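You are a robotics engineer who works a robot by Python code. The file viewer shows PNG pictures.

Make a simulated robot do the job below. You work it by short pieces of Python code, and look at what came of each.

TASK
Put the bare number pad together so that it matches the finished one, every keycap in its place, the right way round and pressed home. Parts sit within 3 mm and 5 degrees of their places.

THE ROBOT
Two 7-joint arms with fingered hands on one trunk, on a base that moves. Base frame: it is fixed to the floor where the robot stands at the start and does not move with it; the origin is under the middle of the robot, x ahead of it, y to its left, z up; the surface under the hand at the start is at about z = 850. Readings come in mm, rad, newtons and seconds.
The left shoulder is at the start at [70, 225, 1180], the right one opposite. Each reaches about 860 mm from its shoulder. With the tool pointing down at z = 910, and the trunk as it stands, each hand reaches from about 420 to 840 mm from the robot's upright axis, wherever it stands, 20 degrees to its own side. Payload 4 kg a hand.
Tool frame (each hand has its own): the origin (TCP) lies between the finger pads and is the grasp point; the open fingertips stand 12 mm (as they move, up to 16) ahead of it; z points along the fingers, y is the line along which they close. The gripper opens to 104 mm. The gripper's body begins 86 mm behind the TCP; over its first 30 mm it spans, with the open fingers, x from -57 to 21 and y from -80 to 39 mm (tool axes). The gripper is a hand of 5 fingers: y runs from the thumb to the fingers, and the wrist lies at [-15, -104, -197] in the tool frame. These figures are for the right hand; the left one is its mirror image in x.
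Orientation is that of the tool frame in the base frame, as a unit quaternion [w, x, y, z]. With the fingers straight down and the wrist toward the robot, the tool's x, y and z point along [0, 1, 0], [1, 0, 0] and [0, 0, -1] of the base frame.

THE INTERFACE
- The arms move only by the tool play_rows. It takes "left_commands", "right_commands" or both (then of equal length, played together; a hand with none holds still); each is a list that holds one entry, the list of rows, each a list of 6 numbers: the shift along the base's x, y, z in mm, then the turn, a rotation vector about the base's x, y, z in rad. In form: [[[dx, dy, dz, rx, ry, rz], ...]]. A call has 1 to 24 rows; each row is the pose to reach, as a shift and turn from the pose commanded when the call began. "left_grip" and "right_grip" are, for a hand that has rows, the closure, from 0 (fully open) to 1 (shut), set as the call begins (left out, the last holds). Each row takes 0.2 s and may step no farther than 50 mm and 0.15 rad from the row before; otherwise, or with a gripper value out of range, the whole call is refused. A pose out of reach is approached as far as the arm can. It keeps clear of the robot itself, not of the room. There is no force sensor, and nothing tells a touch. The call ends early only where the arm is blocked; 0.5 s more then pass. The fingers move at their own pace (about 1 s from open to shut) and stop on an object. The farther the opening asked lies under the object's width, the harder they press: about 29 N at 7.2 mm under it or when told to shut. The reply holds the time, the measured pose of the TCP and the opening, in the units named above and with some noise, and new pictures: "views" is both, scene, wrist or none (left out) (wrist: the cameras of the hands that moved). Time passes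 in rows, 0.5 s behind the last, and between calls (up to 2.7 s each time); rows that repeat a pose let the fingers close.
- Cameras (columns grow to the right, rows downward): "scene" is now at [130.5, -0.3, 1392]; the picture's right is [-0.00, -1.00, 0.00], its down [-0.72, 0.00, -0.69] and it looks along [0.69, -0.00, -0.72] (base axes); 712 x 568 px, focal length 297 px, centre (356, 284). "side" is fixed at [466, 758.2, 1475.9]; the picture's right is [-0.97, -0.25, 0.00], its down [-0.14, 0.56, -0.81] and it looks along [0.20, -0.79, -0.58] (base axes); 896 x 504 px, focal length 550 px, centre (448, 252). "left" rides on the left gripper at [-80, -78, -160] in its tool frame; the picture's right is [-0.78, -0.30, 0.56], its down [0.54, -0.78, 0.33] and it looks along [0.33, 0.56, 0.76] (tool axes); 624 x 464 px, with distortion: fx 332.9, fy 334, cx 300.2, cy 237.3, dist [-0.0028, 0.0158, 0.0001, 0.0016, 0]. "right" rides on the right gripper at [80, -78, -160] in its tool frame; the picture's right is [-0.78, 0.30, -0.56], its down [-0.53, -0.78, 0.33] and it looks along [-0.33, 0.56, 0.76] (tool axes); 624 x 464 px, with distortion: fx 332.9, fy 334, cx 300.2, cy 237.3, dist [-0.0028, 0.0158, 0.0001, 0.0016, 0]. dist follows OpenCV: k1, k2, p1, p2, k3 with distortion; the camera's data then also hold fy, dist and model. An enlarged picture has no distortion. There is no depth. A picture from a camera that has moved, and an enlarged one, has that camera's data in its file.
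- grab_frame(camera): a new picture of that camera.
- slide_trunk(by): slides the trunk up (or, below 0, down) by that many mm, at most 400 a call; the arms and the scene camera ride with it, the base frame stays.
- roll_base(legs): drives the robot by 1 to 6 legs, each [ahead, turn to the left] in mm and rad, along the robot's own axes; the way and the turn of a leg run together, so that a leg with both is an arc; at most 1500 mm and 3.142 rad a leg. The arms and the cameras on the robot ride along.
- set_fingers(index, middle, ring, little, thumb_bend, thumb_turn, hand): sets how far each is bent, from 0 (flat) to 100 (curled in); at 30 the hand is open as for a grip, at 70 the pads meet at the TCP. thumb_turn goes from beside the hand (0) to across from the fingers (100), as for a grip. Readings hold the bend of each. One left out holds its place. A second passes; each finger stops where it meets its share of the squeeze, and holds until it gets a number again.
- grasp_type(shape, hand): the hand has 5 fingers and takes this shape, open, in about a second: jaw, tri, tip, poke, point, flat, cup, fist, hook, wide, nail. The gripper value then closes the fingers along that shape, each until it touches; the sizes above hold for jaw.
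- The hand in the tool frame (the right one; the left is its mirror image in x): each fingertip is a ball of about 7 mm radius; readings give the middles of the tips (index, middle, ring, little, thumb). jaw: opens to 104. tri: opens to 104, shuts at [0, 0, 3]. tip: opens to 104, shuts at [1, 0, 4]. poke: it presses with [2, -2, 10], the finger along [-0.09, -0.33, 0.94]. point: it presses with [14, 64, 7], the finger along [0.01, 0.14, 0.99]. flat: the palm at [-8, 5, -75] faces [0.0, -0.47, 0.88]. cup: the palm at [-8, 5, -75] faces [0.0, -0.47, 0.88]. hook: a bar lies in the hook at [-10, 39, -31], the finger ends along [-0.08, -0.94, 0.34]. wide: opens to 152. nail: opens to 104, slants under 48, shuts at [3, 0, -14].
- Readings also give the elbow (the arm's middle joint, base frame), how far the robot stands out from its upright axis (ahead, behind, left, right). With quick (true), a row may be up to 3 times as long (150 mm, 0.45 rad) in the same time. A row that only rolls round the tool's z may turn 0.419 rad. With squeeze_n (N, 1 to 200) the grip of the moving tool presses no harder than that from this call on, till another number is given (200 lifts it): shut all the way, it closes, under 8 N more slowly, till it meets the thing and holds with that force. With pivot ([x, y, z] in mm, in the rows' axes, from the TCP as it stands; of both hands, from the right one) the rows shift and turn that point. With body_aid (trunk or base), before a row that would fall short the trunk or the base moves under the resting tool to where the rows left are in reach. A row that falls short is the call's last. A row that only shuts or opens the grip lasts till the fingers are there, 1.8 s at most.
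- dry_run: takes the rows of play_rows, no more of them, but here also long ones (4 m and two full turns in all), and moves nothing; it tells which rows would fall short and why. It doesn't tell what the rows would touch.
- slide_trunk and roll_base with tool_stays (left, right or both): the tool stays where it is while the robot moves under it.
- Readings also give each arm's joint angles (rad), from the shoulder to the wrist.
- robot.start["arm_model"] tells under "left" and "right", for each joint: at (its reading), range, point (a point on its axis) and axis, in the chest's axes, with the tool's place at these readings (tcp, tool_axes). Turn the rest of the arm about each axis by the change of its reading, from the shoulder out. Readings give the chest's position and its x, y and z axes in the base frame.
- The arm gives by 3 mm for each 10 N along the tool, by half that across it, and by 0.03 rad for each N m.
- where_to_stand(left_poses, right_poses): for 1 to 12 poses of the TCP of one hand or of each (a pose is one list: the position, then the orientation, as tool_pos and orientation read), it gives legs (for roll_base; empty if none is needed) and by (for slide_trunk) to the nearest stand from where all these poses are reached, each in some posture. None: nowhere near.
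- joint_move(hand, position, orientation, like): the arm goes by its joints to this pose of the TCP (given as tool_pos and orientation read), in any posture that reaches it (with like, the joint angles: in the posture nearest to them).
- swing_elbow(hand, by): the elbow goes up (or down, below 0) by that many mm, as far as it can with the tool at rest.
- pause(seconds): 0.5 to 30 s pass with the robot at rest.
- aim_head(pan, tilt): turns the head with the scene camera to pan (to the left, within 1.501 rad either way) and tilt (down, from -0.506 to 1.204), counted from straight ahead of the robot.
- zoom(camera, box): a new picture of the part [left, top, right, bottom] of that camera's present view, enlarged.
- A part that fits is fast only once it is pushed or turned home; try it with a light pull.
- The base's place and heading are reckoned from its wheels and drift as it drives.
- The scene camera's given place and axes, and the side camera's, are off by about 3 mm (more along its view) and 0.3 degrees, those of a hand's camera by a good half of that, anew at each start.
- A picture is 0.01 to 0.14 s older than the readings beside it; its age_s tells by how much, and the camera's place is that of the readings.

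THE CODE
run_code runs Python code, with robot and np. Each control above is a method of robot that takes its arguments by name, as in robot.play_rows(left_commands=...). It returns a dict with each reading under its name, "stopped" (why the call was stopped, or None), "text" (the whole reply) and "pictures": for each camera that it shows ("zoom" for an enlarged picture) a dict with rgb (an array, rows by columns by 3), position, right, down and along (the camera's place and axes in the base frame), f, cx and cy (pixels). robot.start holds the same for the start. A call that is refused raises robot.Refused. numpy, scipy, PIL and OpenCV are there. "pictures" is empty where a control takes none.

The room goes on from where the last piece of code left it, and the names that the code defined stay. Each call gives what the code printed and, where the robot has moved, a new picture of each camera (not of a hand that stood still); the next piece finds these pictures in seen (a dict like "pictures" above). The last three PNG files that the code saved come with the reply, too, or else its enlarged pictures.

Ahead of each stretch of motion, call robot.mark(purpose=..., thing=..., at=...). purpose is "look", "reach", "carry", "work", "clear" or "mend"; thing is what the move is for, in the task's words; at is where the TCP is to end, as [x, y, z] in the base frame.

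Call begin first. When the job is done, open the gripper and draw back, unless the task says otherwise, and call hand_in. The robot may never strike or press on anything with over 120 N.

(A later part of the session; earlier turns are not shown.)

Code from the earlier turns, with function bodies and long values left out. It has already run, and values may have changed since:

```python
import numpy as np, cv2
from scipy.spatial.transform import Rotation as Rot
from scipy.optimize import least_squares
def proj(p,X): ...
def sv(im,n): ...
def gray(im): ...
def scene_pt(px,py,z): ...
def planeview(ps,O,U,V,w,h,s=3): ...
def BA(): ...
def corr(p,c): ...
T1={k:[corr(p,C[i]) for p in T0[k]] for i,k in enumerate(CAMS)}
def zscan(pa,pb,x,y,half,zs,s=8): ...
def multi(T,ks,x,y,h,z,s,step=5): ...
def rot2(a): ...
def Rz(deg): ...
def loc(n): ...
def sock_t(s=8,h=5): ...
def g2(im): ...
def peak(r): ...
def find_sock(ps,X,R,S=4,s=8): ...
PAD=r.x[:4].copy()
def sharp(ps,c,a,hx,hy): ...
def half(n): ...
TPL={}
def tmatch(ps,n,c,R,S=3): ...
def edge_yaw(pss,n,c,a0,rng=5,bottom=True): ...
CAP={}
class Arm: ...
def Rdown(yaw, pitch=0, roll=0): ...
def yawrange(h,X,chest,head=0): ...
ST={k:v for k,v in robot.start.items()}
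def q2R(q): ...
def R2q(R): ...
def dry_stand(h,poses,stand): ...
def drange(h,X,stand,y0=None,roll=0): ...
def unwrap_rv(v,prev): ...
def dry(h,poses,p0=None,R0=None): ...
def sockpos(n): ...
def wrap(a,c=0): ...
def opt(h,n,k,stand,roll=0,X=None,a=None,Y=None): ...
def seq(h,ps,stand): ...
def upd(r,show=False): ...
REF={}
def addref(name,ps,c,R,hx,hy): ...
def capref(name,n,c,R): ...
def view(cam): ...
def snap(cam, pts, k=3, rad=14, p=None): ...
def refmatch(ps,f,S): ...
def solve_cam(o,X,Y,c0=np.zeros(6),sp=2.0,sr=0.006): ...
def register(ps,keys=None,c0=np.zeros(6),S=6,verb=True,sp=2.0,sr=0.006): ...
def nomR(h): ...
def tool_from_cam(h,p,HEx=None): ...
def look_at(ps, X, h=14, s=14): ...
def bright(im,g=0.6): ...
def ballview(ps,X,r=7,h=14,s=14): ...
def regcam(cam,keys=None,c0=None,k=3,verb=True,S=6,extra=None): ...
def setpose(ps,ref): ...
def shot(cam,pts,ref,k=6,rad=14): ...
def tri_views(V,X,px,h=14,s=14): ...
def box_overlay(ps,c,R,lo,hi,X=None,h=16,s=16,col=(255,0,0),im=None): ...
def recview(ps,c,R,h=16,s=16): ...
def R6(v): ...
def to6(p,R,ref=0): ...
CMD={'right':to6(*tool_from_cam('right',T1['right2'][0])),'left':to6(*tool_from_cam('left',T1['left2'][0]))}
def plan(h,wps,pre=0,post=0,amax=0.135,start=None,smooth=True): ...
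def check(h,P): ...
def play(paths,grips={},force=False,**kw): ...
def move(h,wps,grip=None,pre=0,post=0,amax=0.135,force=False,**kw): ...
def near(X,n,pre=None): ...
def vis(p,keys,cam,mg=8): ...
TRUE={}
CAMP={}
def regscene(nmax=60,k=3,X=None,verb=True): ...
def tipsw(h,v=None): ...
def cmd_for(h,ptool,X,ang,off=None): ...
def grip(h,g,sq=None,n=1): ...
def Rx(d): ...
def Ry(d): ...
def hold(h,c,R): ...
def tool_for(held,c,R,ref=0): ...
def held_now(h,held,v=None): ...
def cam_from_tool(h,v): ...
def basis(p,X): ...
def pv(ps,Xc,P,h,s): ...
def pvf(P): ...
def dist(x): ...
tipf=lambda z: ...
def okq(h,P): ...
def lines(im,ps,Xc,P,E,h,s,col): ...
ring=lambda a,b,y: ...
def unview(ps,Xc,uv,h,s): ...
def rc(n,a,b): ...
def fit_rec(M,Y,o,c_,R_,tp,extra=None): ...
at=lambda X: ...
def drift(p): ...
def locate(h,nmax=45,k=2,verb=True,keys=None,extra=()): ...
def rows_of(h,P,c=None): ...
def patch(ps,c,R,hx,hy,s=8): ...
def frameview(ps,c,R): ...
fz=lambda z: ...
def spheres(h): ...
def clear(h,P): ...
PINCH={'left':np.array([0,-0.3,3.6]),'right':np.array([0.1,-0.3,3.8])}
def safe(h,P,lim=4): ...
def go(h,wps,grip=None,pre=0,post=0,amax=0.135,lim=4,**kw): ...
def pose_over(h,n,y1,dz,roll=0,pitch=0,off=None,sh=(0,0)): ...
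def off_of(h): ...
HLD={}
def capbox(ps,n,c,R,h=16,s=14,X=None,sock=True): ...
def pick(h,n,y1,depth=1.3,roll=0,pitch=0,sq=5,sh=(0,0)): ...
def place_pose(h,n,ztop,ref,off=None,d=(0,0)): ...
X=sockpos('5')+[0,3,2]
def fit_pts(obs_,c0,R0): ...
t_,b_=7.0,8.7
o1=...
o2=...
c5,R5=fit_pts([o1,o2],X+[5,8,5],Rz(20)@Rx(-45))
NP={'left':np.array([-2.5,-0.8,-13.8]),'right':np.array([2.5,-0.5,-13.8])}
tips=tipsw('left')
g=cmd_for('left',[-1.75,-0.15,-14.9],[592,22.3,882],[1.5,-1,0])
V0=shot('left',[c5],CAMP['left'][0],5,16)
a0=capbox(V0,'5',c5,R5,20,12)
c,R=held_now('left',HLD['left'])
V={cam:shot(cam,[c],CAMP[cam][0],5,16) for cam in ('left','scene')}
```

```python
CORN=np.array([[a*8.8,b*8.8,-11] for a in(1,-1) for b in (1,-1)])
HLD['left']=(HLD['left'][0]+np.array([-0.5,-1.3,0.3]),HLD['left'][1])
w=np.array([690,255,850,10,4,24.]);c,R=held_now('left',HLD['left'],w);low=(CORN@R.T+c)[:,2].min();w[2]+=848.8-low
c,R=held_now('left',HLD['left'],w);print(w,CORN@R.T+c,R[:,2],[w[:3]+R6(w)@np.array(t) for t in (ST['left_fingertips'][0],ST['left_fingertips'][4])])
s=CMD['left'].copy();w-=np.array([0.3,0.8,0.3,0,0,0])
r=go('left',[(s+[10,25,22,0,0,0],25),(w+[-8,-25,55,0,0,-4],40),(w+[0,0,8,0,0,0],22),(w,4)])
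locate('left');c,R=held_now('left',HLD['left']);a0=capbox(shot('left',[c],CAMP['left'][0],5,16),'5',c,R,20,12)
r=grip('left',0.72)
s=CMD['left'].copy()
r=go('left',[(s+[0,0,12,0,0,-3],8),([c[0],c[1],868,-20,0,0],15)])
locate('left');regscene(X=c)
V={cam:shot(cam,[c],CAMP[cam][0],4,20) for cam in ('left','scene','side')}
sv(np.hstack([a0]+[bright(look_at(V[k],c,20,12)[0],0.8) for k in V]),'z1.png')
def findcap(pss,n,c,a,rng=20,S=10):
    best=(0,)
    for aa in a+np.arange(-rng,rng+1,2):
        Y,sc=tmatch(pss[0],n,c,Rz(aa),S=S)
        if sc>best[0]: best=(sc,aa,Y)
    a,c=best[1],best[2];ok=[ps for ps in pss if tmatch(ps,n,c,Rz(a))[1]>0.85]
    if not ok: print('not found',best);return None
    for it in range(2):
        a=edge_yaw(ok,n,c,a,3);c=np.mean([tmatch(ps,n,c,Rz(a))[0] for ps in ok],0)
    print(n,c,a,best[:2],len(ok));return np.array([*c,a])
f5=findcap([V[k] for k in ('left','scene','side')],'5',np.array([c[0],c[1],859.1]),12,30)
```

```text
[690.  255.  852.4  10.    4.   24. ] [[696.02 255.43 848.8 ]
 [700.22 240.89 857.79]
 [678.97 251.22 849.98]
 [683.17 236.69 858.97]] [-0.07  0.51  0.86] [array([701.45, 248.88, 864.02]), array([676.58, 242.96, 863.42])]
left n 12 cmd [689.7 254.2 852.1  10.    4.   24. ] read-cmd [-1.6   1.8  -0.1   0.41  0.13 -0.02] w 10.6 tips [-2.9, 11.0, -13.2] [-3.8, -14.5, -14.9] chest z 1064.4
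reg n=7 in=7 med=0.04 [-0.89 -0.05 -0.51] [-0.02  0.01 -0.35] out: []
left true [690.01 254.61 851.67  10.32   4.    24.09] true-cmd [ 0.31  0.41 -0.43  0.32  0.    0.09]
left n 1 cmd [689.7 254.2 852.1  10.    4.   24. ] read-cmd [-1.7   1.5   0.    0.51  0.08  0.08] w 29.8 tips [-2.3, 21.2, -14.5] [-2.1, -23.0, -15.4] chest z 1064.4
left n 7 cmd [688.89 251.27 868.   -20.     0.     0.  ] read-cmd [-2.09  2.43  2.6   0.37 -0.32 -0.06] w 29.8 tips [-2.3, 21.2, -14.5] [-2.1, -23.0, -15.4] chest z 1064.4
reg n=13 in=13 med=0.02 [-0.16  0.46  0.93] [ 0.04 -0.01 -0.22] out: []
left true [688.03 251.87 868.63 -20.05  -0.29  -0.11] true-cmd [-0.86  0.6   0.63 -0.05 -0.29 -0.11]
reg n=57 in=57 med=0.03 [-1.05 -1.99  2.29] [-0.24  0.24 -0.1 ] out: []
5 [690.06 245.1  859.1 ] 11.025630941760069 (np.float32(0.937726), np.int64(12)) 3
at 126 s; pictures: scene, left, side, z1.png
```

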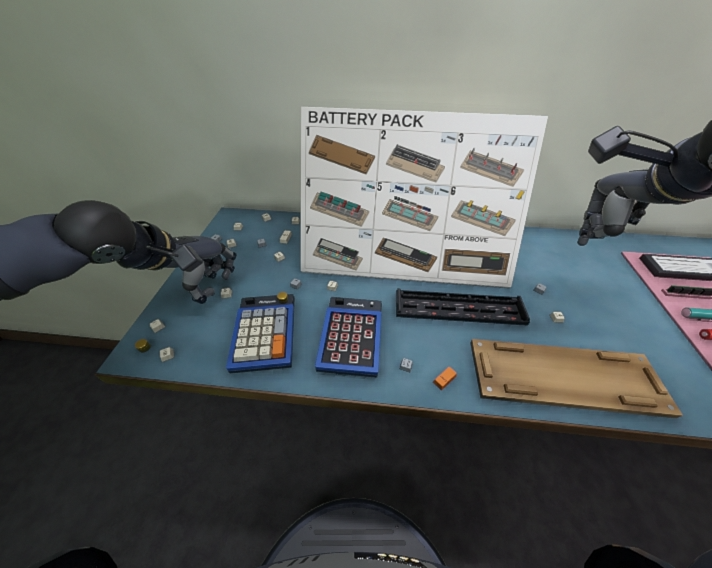

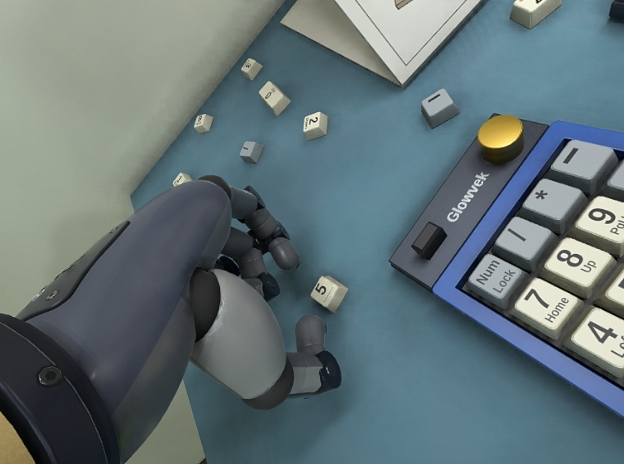

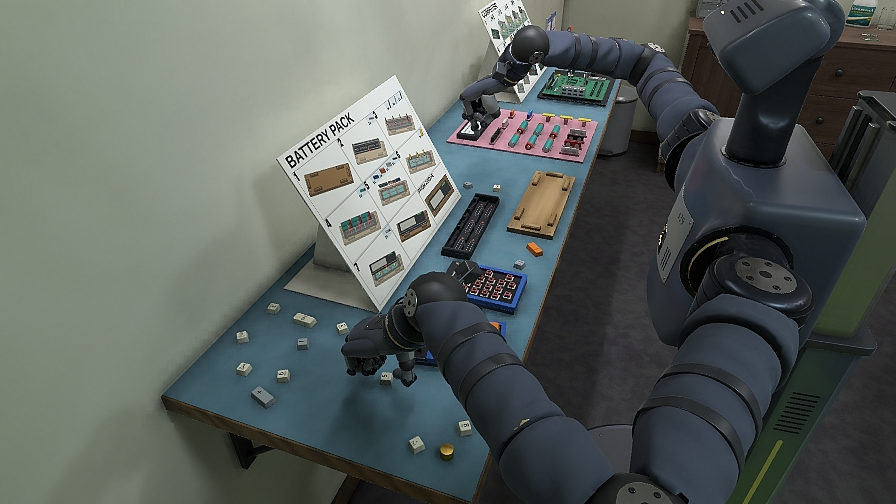

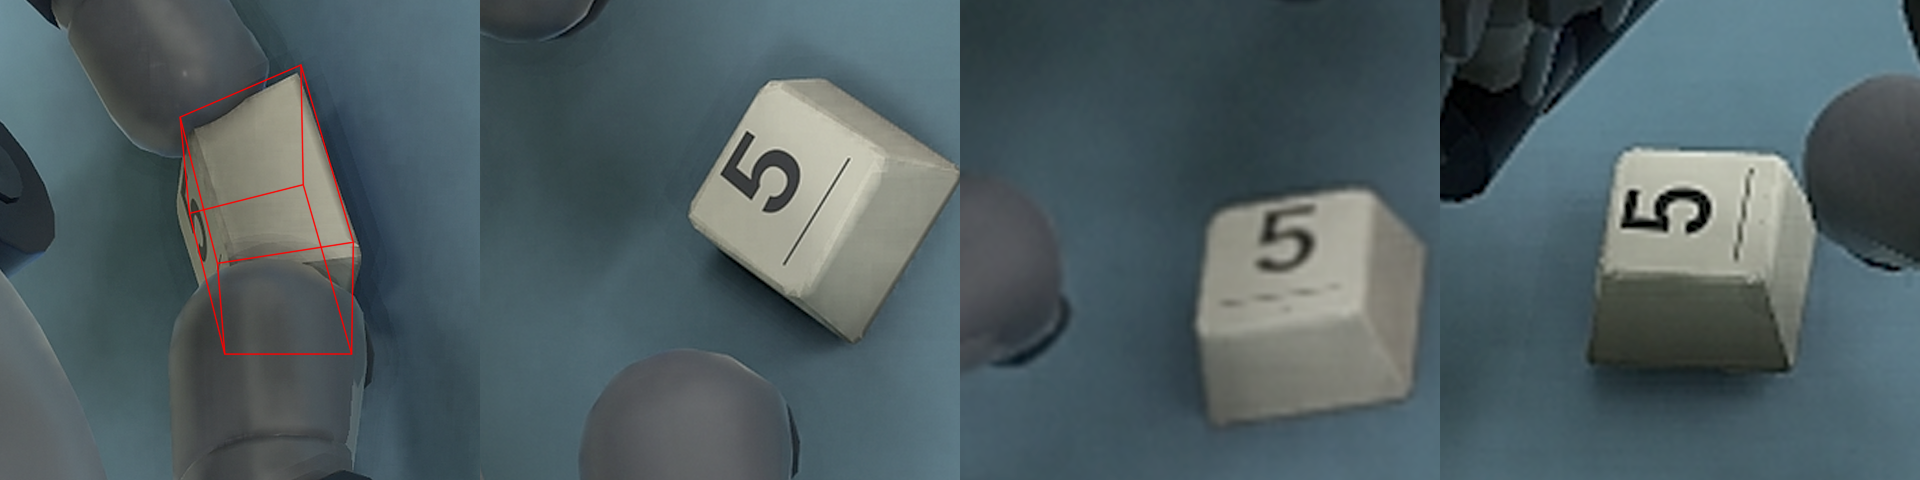

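```python
CAP['5']=f5;capref('C5','5',f5[:3],Rz(f5[3]))
PINCH['left']=np.array([-3.6,-1.5,-14.1])
robot.mark(purpose='reach',thing='keycap 5',at=[690,248,846])
g=pose_over('left','5',f5[3]-90,14,0,4,off=np.array([0,0.6,0.3,0,0,0]))
r=go('left',[(g+[0,0,5,8,0,0],15),(g,5)],grip=0.75)
locate('left')
def pick(h,n,y1,dz=0.9,roll=0,pitch=4,sq=3,sh=(0,0)):
    g=pose_over(h,n,y1,dz,roll,pitch,off_of(h),sh)
    move(h,[(g+[0,0,3.5,0,0,0],6),(g,3.5)])
    REF.pop('C'+n,None)
    grip(h,1,sq);locate(h,extra=[CAP[n][:3]]);v=TRUE[h]
    c=CAP[n][:3].copy();R=Rz(CAP[n][3]);ps=shot(h,[c],CAMP[h][0],5,16)
    print('balls',[R.T@(t-c) for t in tipsw(h)])
    HLD[h]=hold(h,c,R);print('held',HLD[h][0]);return capbox(ps,n,c,R)
a0=pick('left','5',f5[3]-90)
robot.mark(purpose='carry',thing='keycap 5',at=[583,15,870])
r=move('left',[(CMD['left']+[0,0,8,0,0,0],4)],post=4)
locate('left');regscene(X=f5[:3]);c,R=held_now('left',HLD['left'])
V={cam:shot(cam,[c],CAMP[cam][0],5,16) for cam in ('left','scene','side')}
sv(np.hstack([a0]+[capbox(V[k],'5',c,R) for k in V]),'z1.png')
```

```text
left n 9 cmd [694.07 242.75 858.84 -78.97   4.     0.  ] read-cmd [-2.77  2.15  2.96  0.36  0.13 -0.18] w 27.2 tips [-2.2, 21.1, -14.2] [-2.1, -21.4, -14.8] chest z 1071.0
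reg n=30 in=30 med=0.03 [ 0.78 -0.5   0.01] [-0.01 -0.01 -0.22] out: []
left true [693.5  242.6  859.37 -78.86   4.    -0.17] true-cmd [-0.57 -0.15  0.53  0.12 -0.   -0.17]
left n 3 cmd [694.64 243.51 845.51 -79.09   4.     0.17] read-cmd [-1.54  2.59  2.79  0.47  0.13 -0.35] w 27.2 tips [-2.2, 21.1, -14.2] [-2.1, -21.4, -14.8] chest z 1071.0
left n 1 cmd [694.64 243.51 845.51 -79.09   4.     0.17] read-cmd [-1.54  2.39  3.19  0.47  0.13 -0.35] w 10.2 tips [-3.3, 11.7, -12.9] [-2.1, -15.3, -15.7] chest z 1071.0
reg n=25 in=25 med=0.03 [ 2.25 -0.65 -0.16] [ 0.08 -0.01 -0.39] out: []
left true [694.72 243.43 847.43 -78.9    4.02  -0.17] true-cmd [ 0.08 -0.08  1.92  0.19  0.01 -0.34]
balls [array([  1.01, -13.3 ,   2.03]), array([ 2.18, 13.83,  2.93])]
held [ -4.28  -1.71 -11.81]
left n 6 cmd [694.64 243.51 853.51 -79.09   4.     0.17] read-cmd [-0.74  1.29  1.09  0.47  0.13 -0.35] w 10.0 tips [-3.3, 11.7, -12.9] [-2.1, -15.3, -15.7] chest z 1071.0
reg n=28 in=28 med=0.03 [1.42 0.36 0.15] [ 0.09 -0.05 -0.16] out: []
left true [695.01 243.46 854.04 -78.89   4.01  -0.17] true-cmd [ 0.37 -0.04  0.53  0.2   0.01 -0.34]
reg n=55 in=55 med=0.03 [-1.03 -2.19  2.24] [-0.23  0.24 -0.1 ] out: []
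at 132 s; pictures: scene, left, side, z1.png
```

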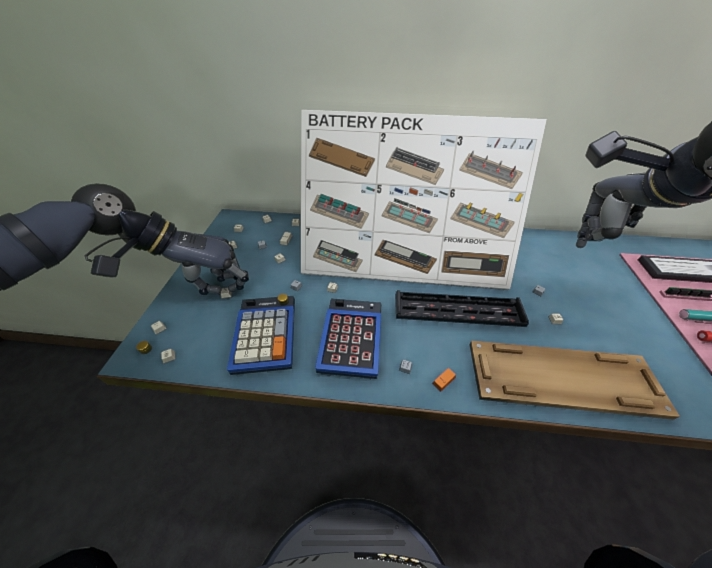

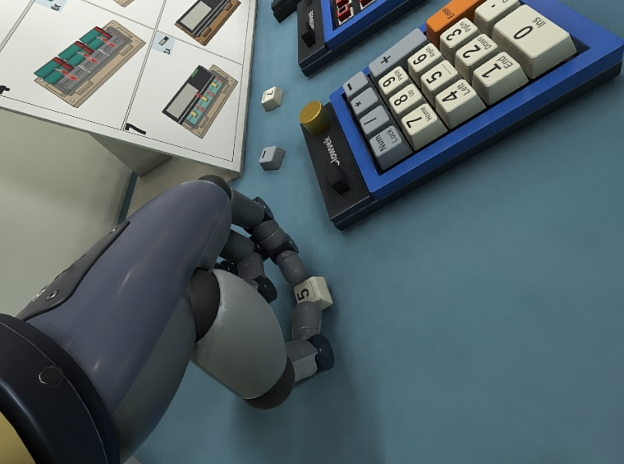

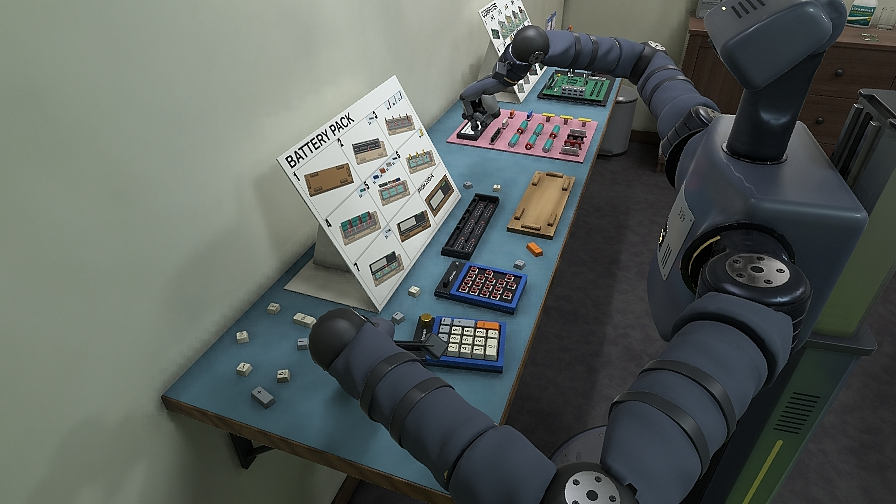

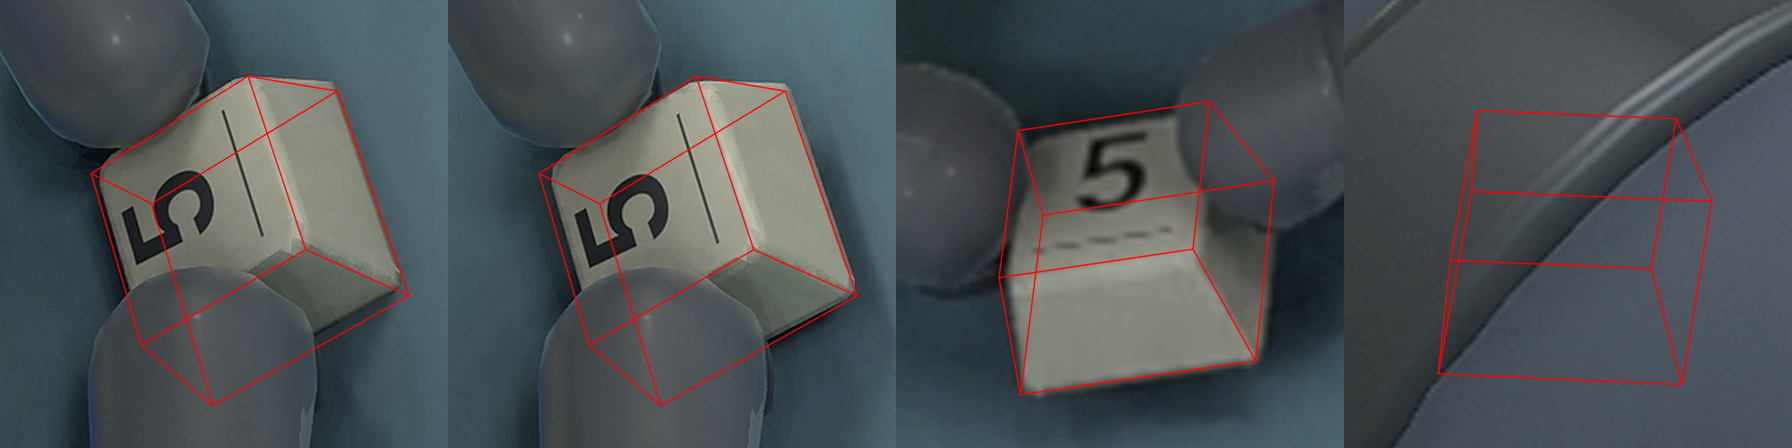

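```python
from scipy.ndimage import map_coordinates
GEO=dict(b=8.75,zb=-10.7,t=7.2,zt=-0.6)
def finger_caps(h,v=None):
    v=TRUE[h] if v is None else v;Rt=R6(v);out=[]
    for i,d,r_ in ((0,[0,17,-7.5],7.5),(4,[0,-19,-7.5],8.7)):
        t=np.array(ST[h+'_fingertips'][i]);out.append((v[:3]+Rt@t,v[:3]+Rt@(t+d),r_))
    return out
def occluded(o,P,caps):
    m=np.zeros(len(P),bool);D=P-o;L=np.linalg.norm(D,axis=1);D=D/L[:,None]
    for a,b,r_ in caps:
        for t in np.linspace(0,1,7):
            q=a+(b-a)*t-o;s_=D@q;m|=(np.linalg.norm(q-D*s_[:,None],axis=1)<r_)&(s_<L+4)
    return m
def best_pic(ps,c):
    def mg(p):
        u=proj(p,c);H,W=p['rgb'].shape[:2];return min(u[0],u[1],W-u[0],H-u[1])
    return max(ps,key=mg)
def cap_edges(n,c,R,o):
    hx,hy=half(n);b,zb,t,zt=GEO['b'],GEO['zb'],GEO['t'],GEO['zt'];sg=[(1,1),(-1,1),(-1,-1),(1,-1)]
    B=np.array([[a*(b+hx),e*(b+hy),zb] for a,e in sg]);T=np.array([[a*(t+hx),e*(t+hy),zt] for a,e in sg]);oc=R.T@(o-c);vis_=[];E=[]
    for i in range(4):
        j=(i+1)%4;nn=np.cross(B[j]-B[i],T[i]-B[i]);nn/=np.linalg.norm(nn);vis_.append(nn@(oc-B[i])/np.linalg.norm(oc-B[i]))
    for i in range(4):
        j=(i+1)%4
        if vis_[i]>0.08: E.append((B[i],B[j],1.0))
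        elif vis_[i]<-0.03: E.append((T[i],T[j],0.5))
        if (vis_[i]>0.08 and vis_[i-1]<-0.03) or (vis_[i-1]>0.08 and vis_[i]<-0.03):
            k=np.array([*sg[i],0])*0.15;E.append((B[i]-k,T[i]-k,0.6))
    P=[];Dn=[];W=[]
    for a,e,w in E:
        L=np.linalg.norm(e-a)
        for u in np.arange(1.5,L-1.4,1.0): P.append(a+(e-a)*u/L);Dn.append((e-a)/L);W.append(w)
    return np.array(P),np.array(Dn),np.array(W)
def fitcap(views,n,c,R,caps=(),sp=(1.5,1.5,0.4),sr=(5,5,4),pivot=-6,S=2.5,gate=0.75,verb=True):
    hx,hy=half(n);c0=np.array(c,float);R0=R.copy();pv_=np.array([0,0,pivot]);tp=TPL[n]
    us=6.25+hx-(np.arange(tp.shape[0])+.5)/8;vs=6.25+hy-(np.arange(tp.shape[1])+.5)/8
    LP=np.stack(np.broadcast_arrays(us[:,None],vs[None,:],0.),-1)
    def pose(x): Rr=R0@Rot.from_rotvec(np.radians(x[3:])).as_matrix();return c0+R0@(pv_+x[:3])-Rr@pv_,Rr
    use=[];x=np.zeros(6)
    for k,ps in views.items():
        if not len(ps): continue
        p=best_pic(ps,c0);o=p['position'];mk=~occluded(o,LP.reshape(-1,3)@R0.T+c0,caps).reshape(tp.shape)
        if mk.mean()<0.25 or tp[mk].std()<4: continue
        g=cv2.GaussianBlur(gray(patch(p,c0,R0,6.25+hx+S,6.25+hy+S)),(0,0),1.0)
        r_=np.nan_to_num(cv2.matchTemplate(g,tp,cv2.TM_CCOEFF_NORMED,mask=mk.astype(np.float32)),nan=0,posinf=0,neginf=0);i,j,sc=peak(r_)
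        if sc<gate: continue
        Y=c0+R0[:,0]*(S-i/8)+R0[:,1]*(S-j/8);ppm=p['f']/np.linalg.norm(c0-o)
        use.append(dict(k=k,p=p,o=o,Y=Y,sc=sc,g=cv2.GaussianBlur(gray(p['rgb'].astype(np.uint8)),(0,0),max(0.5,ppm*0.13)),col=cv2.GaussianBlur(p['rgb'].astype(np.float32),(0,0),max(0.6,ppm*0.08)),ppm=ppm))
    if not use: print('no view of',n);return None
    sig=np.array([*sp,*sr],float)
    x=least_squares(lambda x:np.concatenate([np.cross((u['Y']-u['o'])/np.linalg.norm(u['Y']-u['o']),pose(x)[0]-u['o'])/0.1 for u in use]+[x/sig*[1,1,1,5,5,5]]),x).x
    for it,rng in enumerate((1.3,0.9,0.6,0.5)):
        c,R=pose(x)
        for u in use:
            p=u['p'];L=LP[::2,::2].reshape(-1,3);m=~occluded(u['o'],L@R.T+c,caps);u['L']=L[m];t_=tp[::2,::2].ravel()[m];u['t']=(t_-t_.mean())/t_.std()
            u['A']=np.linalg.qr(np.c_[np.ones(m.sum()),u['L'][:,:2]])[0];u['t']=u['t']-u['A']@(u['A'].T@u['t']);u['t']/=u['t'].std()
            P,Dn,W=cap_edges(n,c,R,u['o']);Pw=P@R.T+c;m=~occluded(u['o'],Pw,caps);P,Dn,W,Pw=P[m],Dn[m],W[m],Pw[m]
            uv=proj(p,Pw);d=proj(p,Pw+Dn@R.T)-uv;nn=np.c_[-d[:,1],d[:,0]]/np.linalg.norm(d,axis=1)[:,None]
            ss=np.arange(-rng,rng+1e-6,0.05);Q=uv[:,None]+nn[:,None]*(ss*u['ppm'])[None,:,None]
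            pr=np.stack([map_coordinates(u['col'][...,ch],[Q[...,1],Q[...,0]],order=1,mode='nearest') for ch in range(3)],-1)
            gr=np.linalg.norm(np.gradient(pr,axis=1),axis=2);j=(gr*np.exp(-0.5*(ss/rng)**2)).argmax(1);ok=(j>0)&(j<len(ss)-1)&(gr.max(1)>1.0)
            u['e']=(P[ok],Q[np.arange(len(j)),j][ok],nn[ok],W[ok])
        def f(x):
            c,R=pose(x);out=[x/sig]
            for u in use:
                uv=proj(u['p'],u['L']@R.T+c);g=map_coordinates(u['g'],[uv[:,1],uv[:,0]],order=1,mode='nearest');g=g-u['A']@(u['A'].T@g);g/=g.std()+1e-6
                out.append((g-u['t'])*(5/np.sqrt(len(g))))
                P,Q,nn,W=u['e'];e=((proj(u['p'],P@R.T+c)-Q)*nn).sum(1)/u['ppm'];out.append(W*np.sign(e)*np.sqrt(np.log1p((e/0.15)**2))*0.55)
            return np.concatenate(out)
        x=least_squares(f,x,diff_step=None,x_scale=sig,method='lm',max_nfev=200).x
    c,R=pose(x)
    if verb: print('fit',n,'d',x,'views',[(u['k'],round(float(u['sc']),2),len(u['e'][0]),int((np.abs(((proj(u['p'],u['e'][0]@R.T+c)-u['e'][1])*u['e'][2]).sum(1)/u['ppm'])<0.2).sum())) for u in use])
    return c,R
def capbox(ps,n,c,R,h=None,s=None,X=None):
    hx,hy=half(n);h=h or (14 if hx+hy==0 else 23);s=s or 420/(2*h);X=c+[0,0,-4] if X is None else X;im=bright(look_at(ps,X,h,s)[0],0.8)
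    sq=lambda a,z:[[a+hx,a+hy,z],[-a-hx,a+hy,z],[-a-hx,-a-hy,z],[a+hx,-a-hy,z]]
    lines(im,ps,X,np.array(sq(GEO['t'],GEO['zt'])+sq(GEO['b'],GEO['zb']))@R.T+c,[(i+k,(i+1)%4+k) for i in range(4) for k in(0,4)]+[(i,i+4) for i in range(4)],h,s,(255,0,0))
    return im
for n in '786-/+':
    fitcap({k:T1[k] for k in('left','side','scene')},n,CAP[n][:3],Rz(CAP[n][3]));fitcap({k:T1[k] for k in('left',)},n,CAP[n][:3],Rz(CAP[n][3]))
c,R=held_now('left',HLD['left'])
c1,R1=fitcap({'left':V['left']},'5',c,R,finger_caps('left'));c2,R2=fitcap(V,'5',c,R,finger_caps('left'))
print(c1+R1@[0,0,-11],c2+R2@[0,0,-11],c+R@[0,0,-11])
sv(np.hstack([capbox(V[k],'5',c1,R1) for k in ('left','scene')]+[capbox(V[k],'5',c2,R2) for k in ('left','scene')]),'z1.png')
```

```text
fit 7 d [-0.08  0.04  0.14  0.35  0.49 -0.15] views [('left', 1.0, 73, 68), ('side', 0.98, 70, 55), ('scene', 0.91, 69, 63)]
fit 7 d [-0.24  0.04 -0.    0.54  1.07 -0.41] views [('left', 1.0, 73, 67)]
fit 8 d [-0.04  0.05  0.18  0.39  0.48 -0.46] views [('left', 0.99, 70, 52), ('side', 1.0, 67, 52), ('scene', 0.96, 50, 49)]
fit 8 d [-0.42  0.05 -0.    0.16  3.85 -0.86] views [('left', 0.99, 70, 57)]
fit 6 d [ 0.02  0.02  0.08  0.11 -0.1  -0.08] views [('left', 0.98, 47, 43), ('side', 0.99, 70, 54), ('scene', 0.89, 42, 26)]
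fit 6 d [0.1  0.05 0.   0.49 0.11 0.02] views [('left', 0.98, 46, 44)]
fit - d [-0.07  0.02  0.24  0.43 -0.01 -0.17] views [('left', 0.99, 70, 61), ('side', 0.99, 70, 64), ('scene', 0.96, 63, 60)]
fit - d [ 0.05  0.21  0.01  1.44 -0.53 -0.18] views [('left', 0.99, 70, 67)]
fit / d [-0.01  0.12  0.2   0.77  0.75  0.19] views [('left', 0.99, 69, 61), ('side', 0.98, 70, 47), ('scene', 0.97, 38, 34)]
fit / d [ 0.14  0.15 -0.01  1.59  1.93  0.32] views [('left', 0.99, 69, 64)]
fit + d [-0.09  0.06  0.21 -0.22  0.58 -0.17] views [('left', 0.98, 103, 93), ('side', 0.99, 106, 99), ('scene', 0.95, 84, 82)]
fit + d [ 0.27  0.28 -0.01  0.4   3.04  1.43] views [('left', 0.98, 107, 91)]
fit 5 d [-0.43 -0.27 -0.09 -1.19 -1.2  -0.68] views [('left', 0.84, 41, 38)]
fit 5 d [-0.43 -0.27 -0.09 -1.19 -1.2  -0.68] views [('left', 0.84, 41, 38)]
[690.1  244.7  854.62] [690.1  244.7  854.62] [690.35 245.13 854.71]
at 132 s; pictures: z1.png
```

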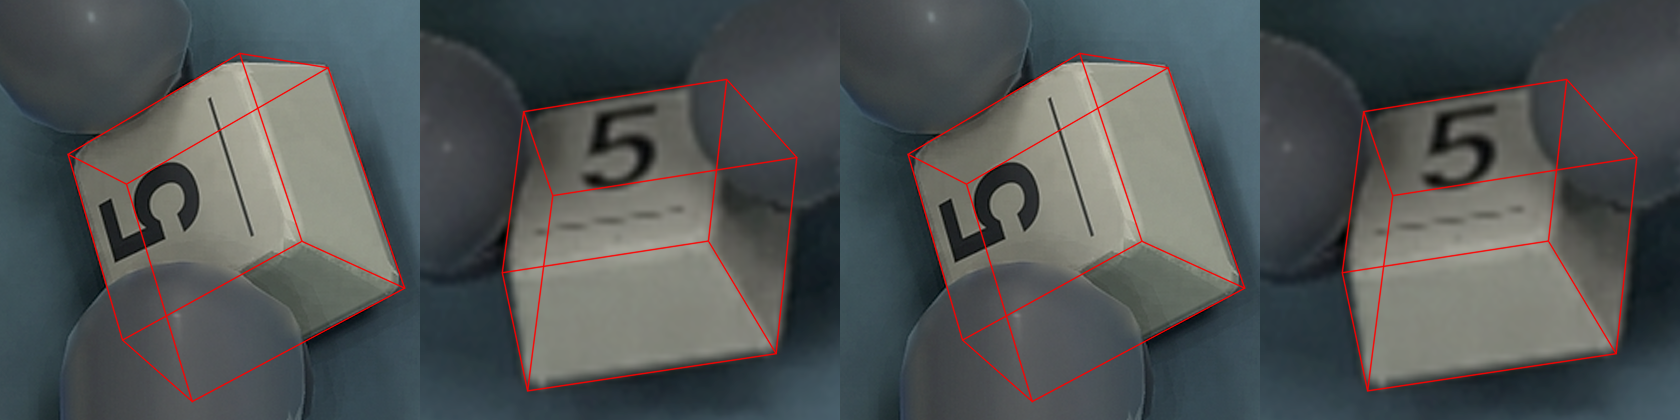

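```python
GEO['zb']=-10.45
import inspect
_mt=cv2.matchTemplate
def hp(g): 
    g=np.log(np.maximum(g,1)+10);return (g-cv2.GaussianBlur(g,(0,0),9)).astype(np.float32)
class _CV:
    def __getattr__(s,k): return getattr(cv2_real,k)
    def matchTemplate(s,a,b,m,mask=None): return cv2_real.matchTemplate(a,b,m) if mask is None else cv2_real.matchTemplate(hp(a),hp(b),m,mask=mask)
import cv2 as cv2_real
cv2=_CV()
HLD['left']=hold('left',c1,R1)
def cap_target(n,zbot,d=(0,0)):
    X=sockpos(n)+Rz(PAD[3])@np.array([*d,0]);X[2]=zbot+11;return X
def place_pose(h,n,zbot,ref,off=None,d=(0,0),lev=1.0):
    return tool_for(HLD[h],cap_target(n,zbot,d),Rz(PAD[3]),ref)-(off_of(h) if off is None else off)
def seecap(h,n,cams=('scene',),sp=(1.0,1.0,0.4),sr=(3,3,3),relocate=True):
    if relocate: locate(h,verb=False)
    c,R=held_now(h,HLD[h]);V={h:shot(h,[c],CAMP[h][0],4 if sum(half(n)) else 5,16+sum(half(n)))}
    for k in cams:
        if k=='scene': regscene(30,verb=False)
        V[k]=shot(k,[c],CAMP[k][0],6,16)
    out=fitcap(V,n,c,R,finger_caps(h),sp,sr,gate=0.7)
    if out is not None: c,R=out;HLD[h]=hold(h,c,R)
    Rp=Rz(PAD[3]);e=Rp.T@(c+R@[0,0,-11]-sockpos(n));ang=np.degrees(Rot.from_matrix(Rp.T@R).as_rotvec())
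    print('stem tip vs socket',e,'angles',ang)
    return np.hstack([capbox(V[k],n,c,R) for k in V if len(V[k])]),e,ang
s=CMD['left'].copy();w=place_pose('left','5',874.8,-90,np.array([0,1,0.8,0,0,-0.2]))
r=go('left',[(s+[-3,-5,30,0,0,0],18),(w+[12,25,22,3,0,0],40),(w+[0,0,5,0,0,0],18),(w,5)])
im,e,ang=seecap('left','5');sv(im,'z1.png')
```

```text
left n 11 cmd [587.15  11.79 873.28 -95.26   2.81  -1.16] read-cmd [-2.55  2.11  3.02  0.36  0.1   0.03] w 10.1 tips [-3.3, 11.7, -12.9] [-2.1, -15.3, -15.7] chest z 1076.8
left true [586.91  13.14 874.18 -95.16   2.77  -1.13] true-cmd [-0.24  1.35  0.9   0.1  -0.04  0.03]
fit 5 d [ 0.42 -0.46 -0.76 -1.2  -0.4  -1.05] views [('left', 0.97, 40, 33), ('scene', 0.93, 35, 32)]
stem tip vs socket [ 0.17 -0.25  2.85] angles [-1.15 -0.63 -0.94]
at 135 s; pictures: scene, left, side, z1.png
```

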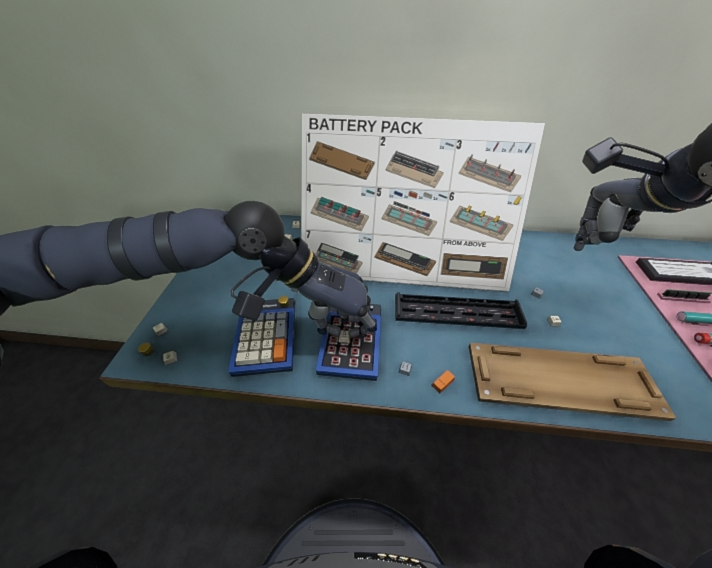

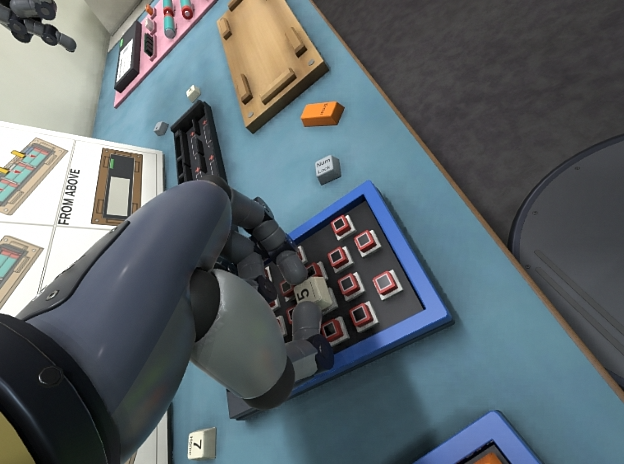

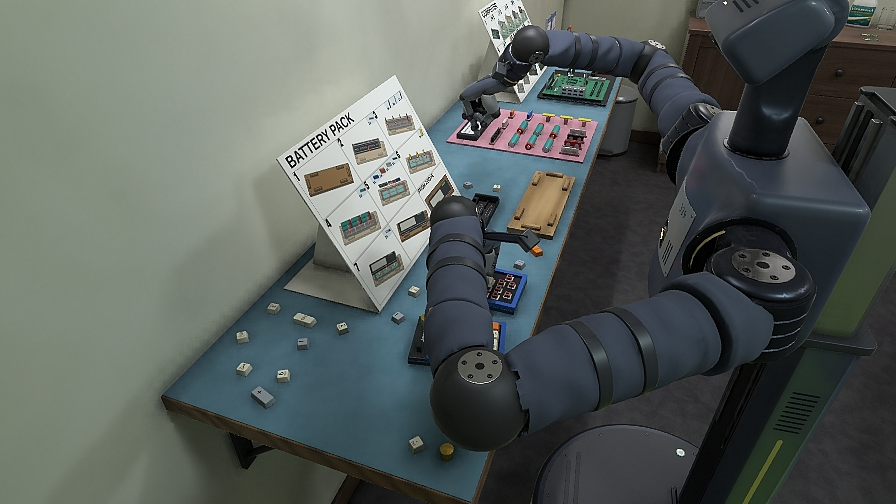

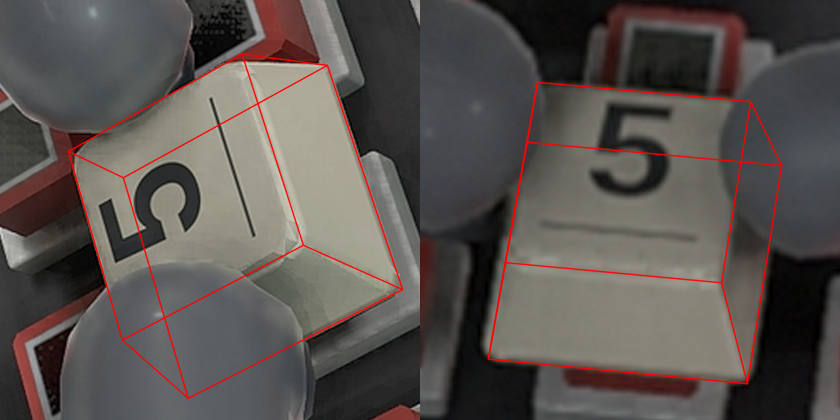

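```python
def nudge(h,e,dz,ang=None,sp=2.5):
    s=CMD[h].copy();d=-(Rz(PAD[3])@np.array([e[0],e[1],0]));w=s+np.array([d[0],d[1],0,0,0,0])
    if ang is not None:
        c,R=held_now(h,HLD[h]);tipp=c+R@[0,0,-11];Q=Rz(PAD[3])@Rot.from_rotvec(-np.radians(ang)).as_matrix()@Rz(PAD[3]).T
        v=TRUE[h];w=to6(tipp+Q@(v[:3]-tipp)+d,Q@R6(v),v[3])-off_of(h)
    k=max(dz,-1.2)
    return move(h,[(w+[0,0,k,0,0,0],3),(w+[0,0,dz,0,0,0],sp)] if dz<k else [(w+[0,0,dz,0,0,0],3)])
r=nudge('left',e,-(e[2]+2.3))
im,e,ang=seecap('left','5');sv(im,'z1.png')
```

```text
left n 3 cmd [587.01  12.06 868.13 -95.26   2.81  -1.16] read-cmd [-2.11  1.44  1.07  0.36  0.1   0.03] w 10.1 tips [-3.3, 11.7, -12.9] [-2.1, -15.3, -15.7] chest z 1076.8
left true [586.86  12.86 868.43 -95.18   2.76  -1.15] true-cmd [-0.15  0.79  0.3   0.08 -0.05  0.01]
fit 5 d [ 0.07 -0.11 -0.24 -0.32  0.38 -0.05] views [('left', 0.96, 40, 40), ('scene', 0.93, 35, 25)]
stem tip vs socket [ 0.19 -0.68 -3.13] angles [-1.46 -0.22 -1.01]
at 136 s; pictures: scene, left, side, z1.png
```

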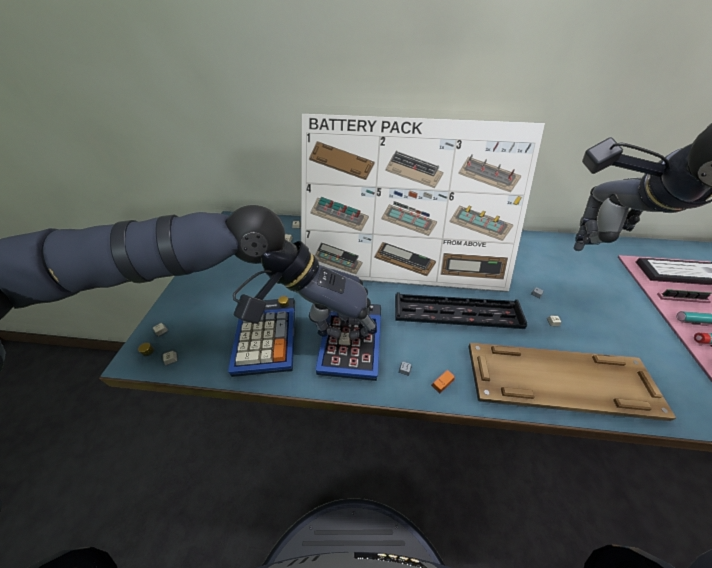

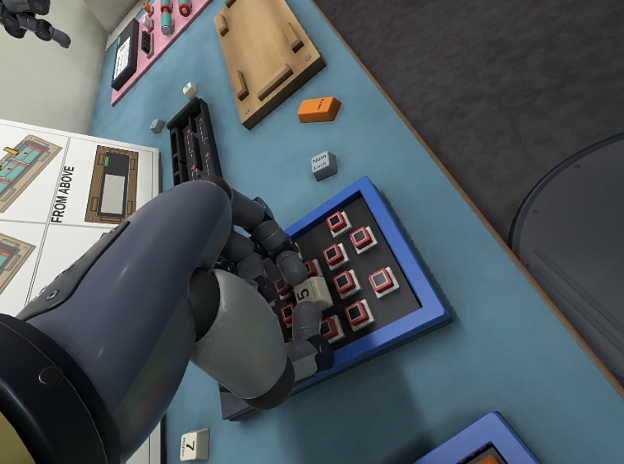

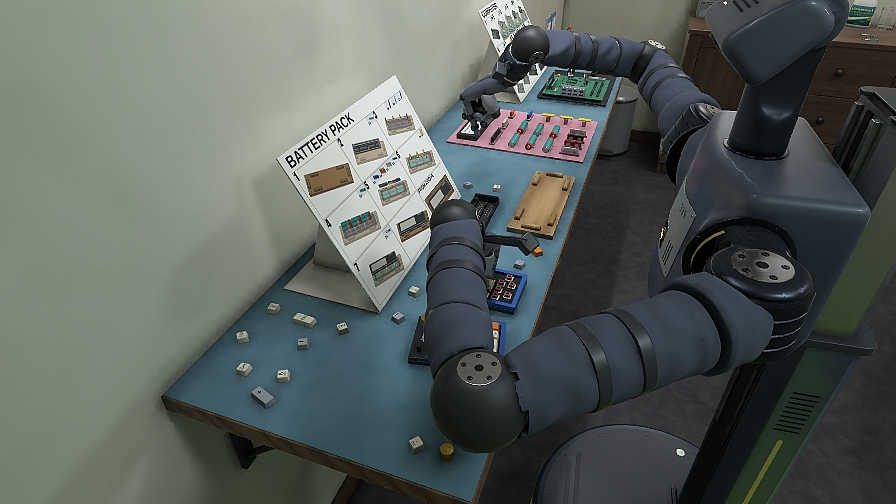

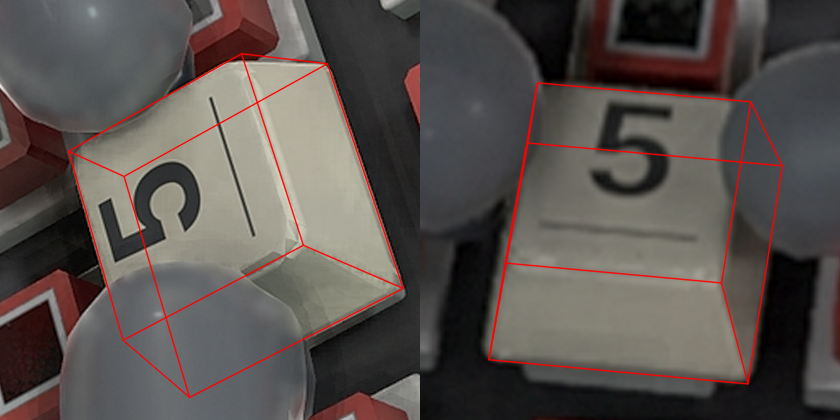

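```python
c,R=held_now('left',HLD['left']);REF.pop('S5',None)
robot.mark(purpose='clear',thing='keycap 5',at=[587,12,880])
s=CMD['left'].copy()
r=move('left',[(s+[0,0,10,0,0,0],5)],grip=0.79,pre=3)
def seat(h,n,c=None,R=None,cams=('scene',),relocate=True,S=3):
    if relocate: locate(h,verb=False)
    c=cap_target(n,866.5) if c is None else c;R=Rz(PAD[3]) if R is None else R
    V={h:shot(h,[c],CAMP[h][0],4 if sum(half(n)) else 5,16+sum(half(n)))}
    for k in cams:
        if k=='scene': regscene(30,verb=False)
        V[k]=shot(k,[c],CAMP[k][0],6,16)
    out=fitcap(V,n,c,R,finger_caps(h),(0.5,0.5,3),(6,6,5),pivot=-10,S=S,gate=0.7)
    if out is not None: c,R=out
    Rp=Rz(PAD[3]);e=Rp.T@(c-sockpos(n));ang=np.degrees(Rot.from_matrix(Rp.T@R).as_rotvec())
    print('top offset',e[:2],'z',round(c[2],2),'angles',ang)
    return np.hstack([capbox(V[k],n,c,R) for k in V if len(V[k])]),c,ang
im,c,ang=seat('left','5',c,R);sv(im,'z1.png')
```

```text
left n 5 cmd [587.01  12.06 878.13 -95.26   2.81  -1.16] read-cmd [-0.91  0.34  1.37  0.36  0.1   0.03] w 22.4 tips [-1.5, 17.5, -14.3] [-2.4, -18.6, -14.7] chest z 1076.8
left true [587.27  12.75 877.99 -95.22   2.76  -1.08] true-cmd [ 0.26  0.69 -0.14  0.04 -0.05  0.08]
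fit 5 d [ 0.06  0.36 -3.25  0.07  0.49  0.68] views [('left', 0.94, 54, 52), ('scene', 0.91, 50, 50)]
top offset [ 0.3  -0.14] z 875.89 angles [-1.38  0.28 -0.33]
at 138 s; pictures: scene, left, side, z1.png
```

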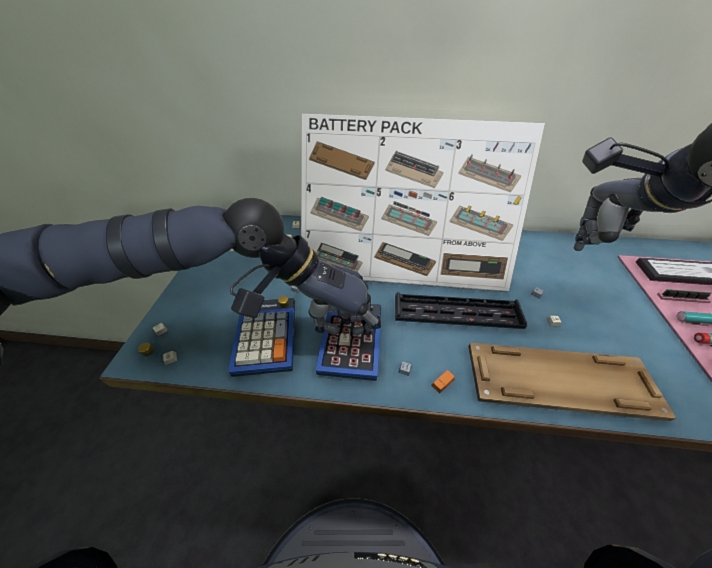

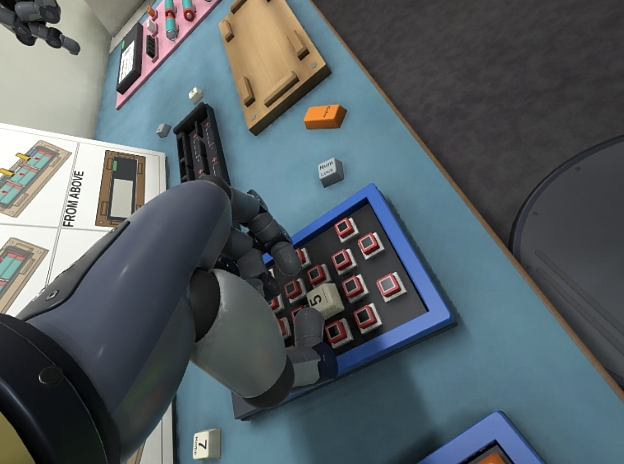

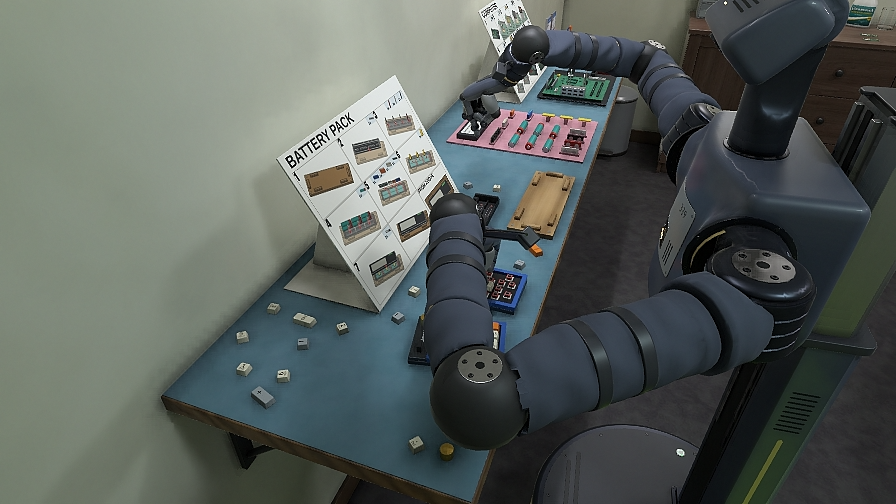

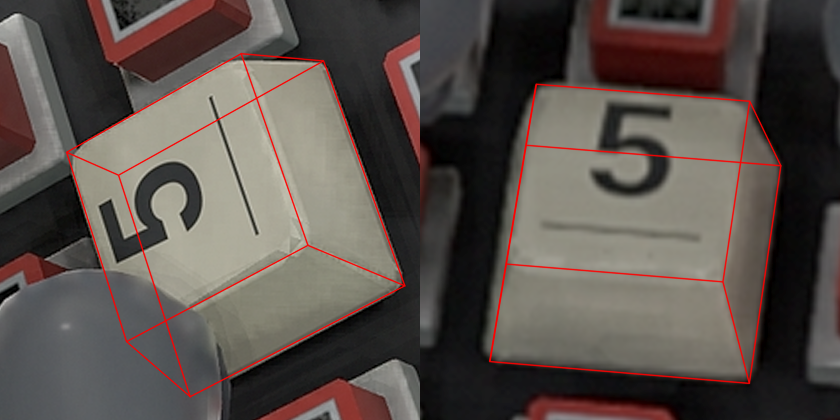

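```python
for cam in ('left','scene'):
    for key in ('S2','S3','S.'):
        f=REF[key];out=[]
        for k in (1.5,2,3,4,5,6):
            ps=shot(cam,[f['c']],CAMP[cam][0],k,10);y,sc=refmatch(ps,f,2);p=ps[0];d=proj(p,y)-proj(p,f['c']);out.append(np.round(d,2).tolist())
        print(cam,key,out)
```

```text
left S2 [[-0.13, -0.13], [0.04, 0.12], [0.34, 0.34], [0.48, 0.79], [0.77, 1.16], [0.82, 1.5]]
left S3 [[-0.03, -0.16], [0.02, 0.03], [0.32, 0.42], [0.5, 0.72], [0.71, 1.12], [0.85, 1.56]]
left S. [[0.02, 0.0], [0.14, 0.15], [0.43, 0.58], [0.8, 0.99], [1.0, 1.38], [1.25, 2.0]]
scene S2 [[-0.42, -0.27], [-0.18, -0.26], [-0.11, -0.03], [0.16, 0.07], [0.29, 0.22], [0.48, 0.29]]
scene S3 [[-0.24, -0.27], [-0.25, -0.17], [-0.04, -0.0], [0.14, 0.14], [0.31, 0.24], [0.46, 0.3]]
scene S. [[-0.24, -0.11], [-0.14, -0.18], [0.06, -0.01], [0.23, 0.18], [0.42, 0.4], [0.58, 0.43]]
at 138 s; pictures: 1196_zoom.png, 1198_zoom.png, 1200_zoom.png
```

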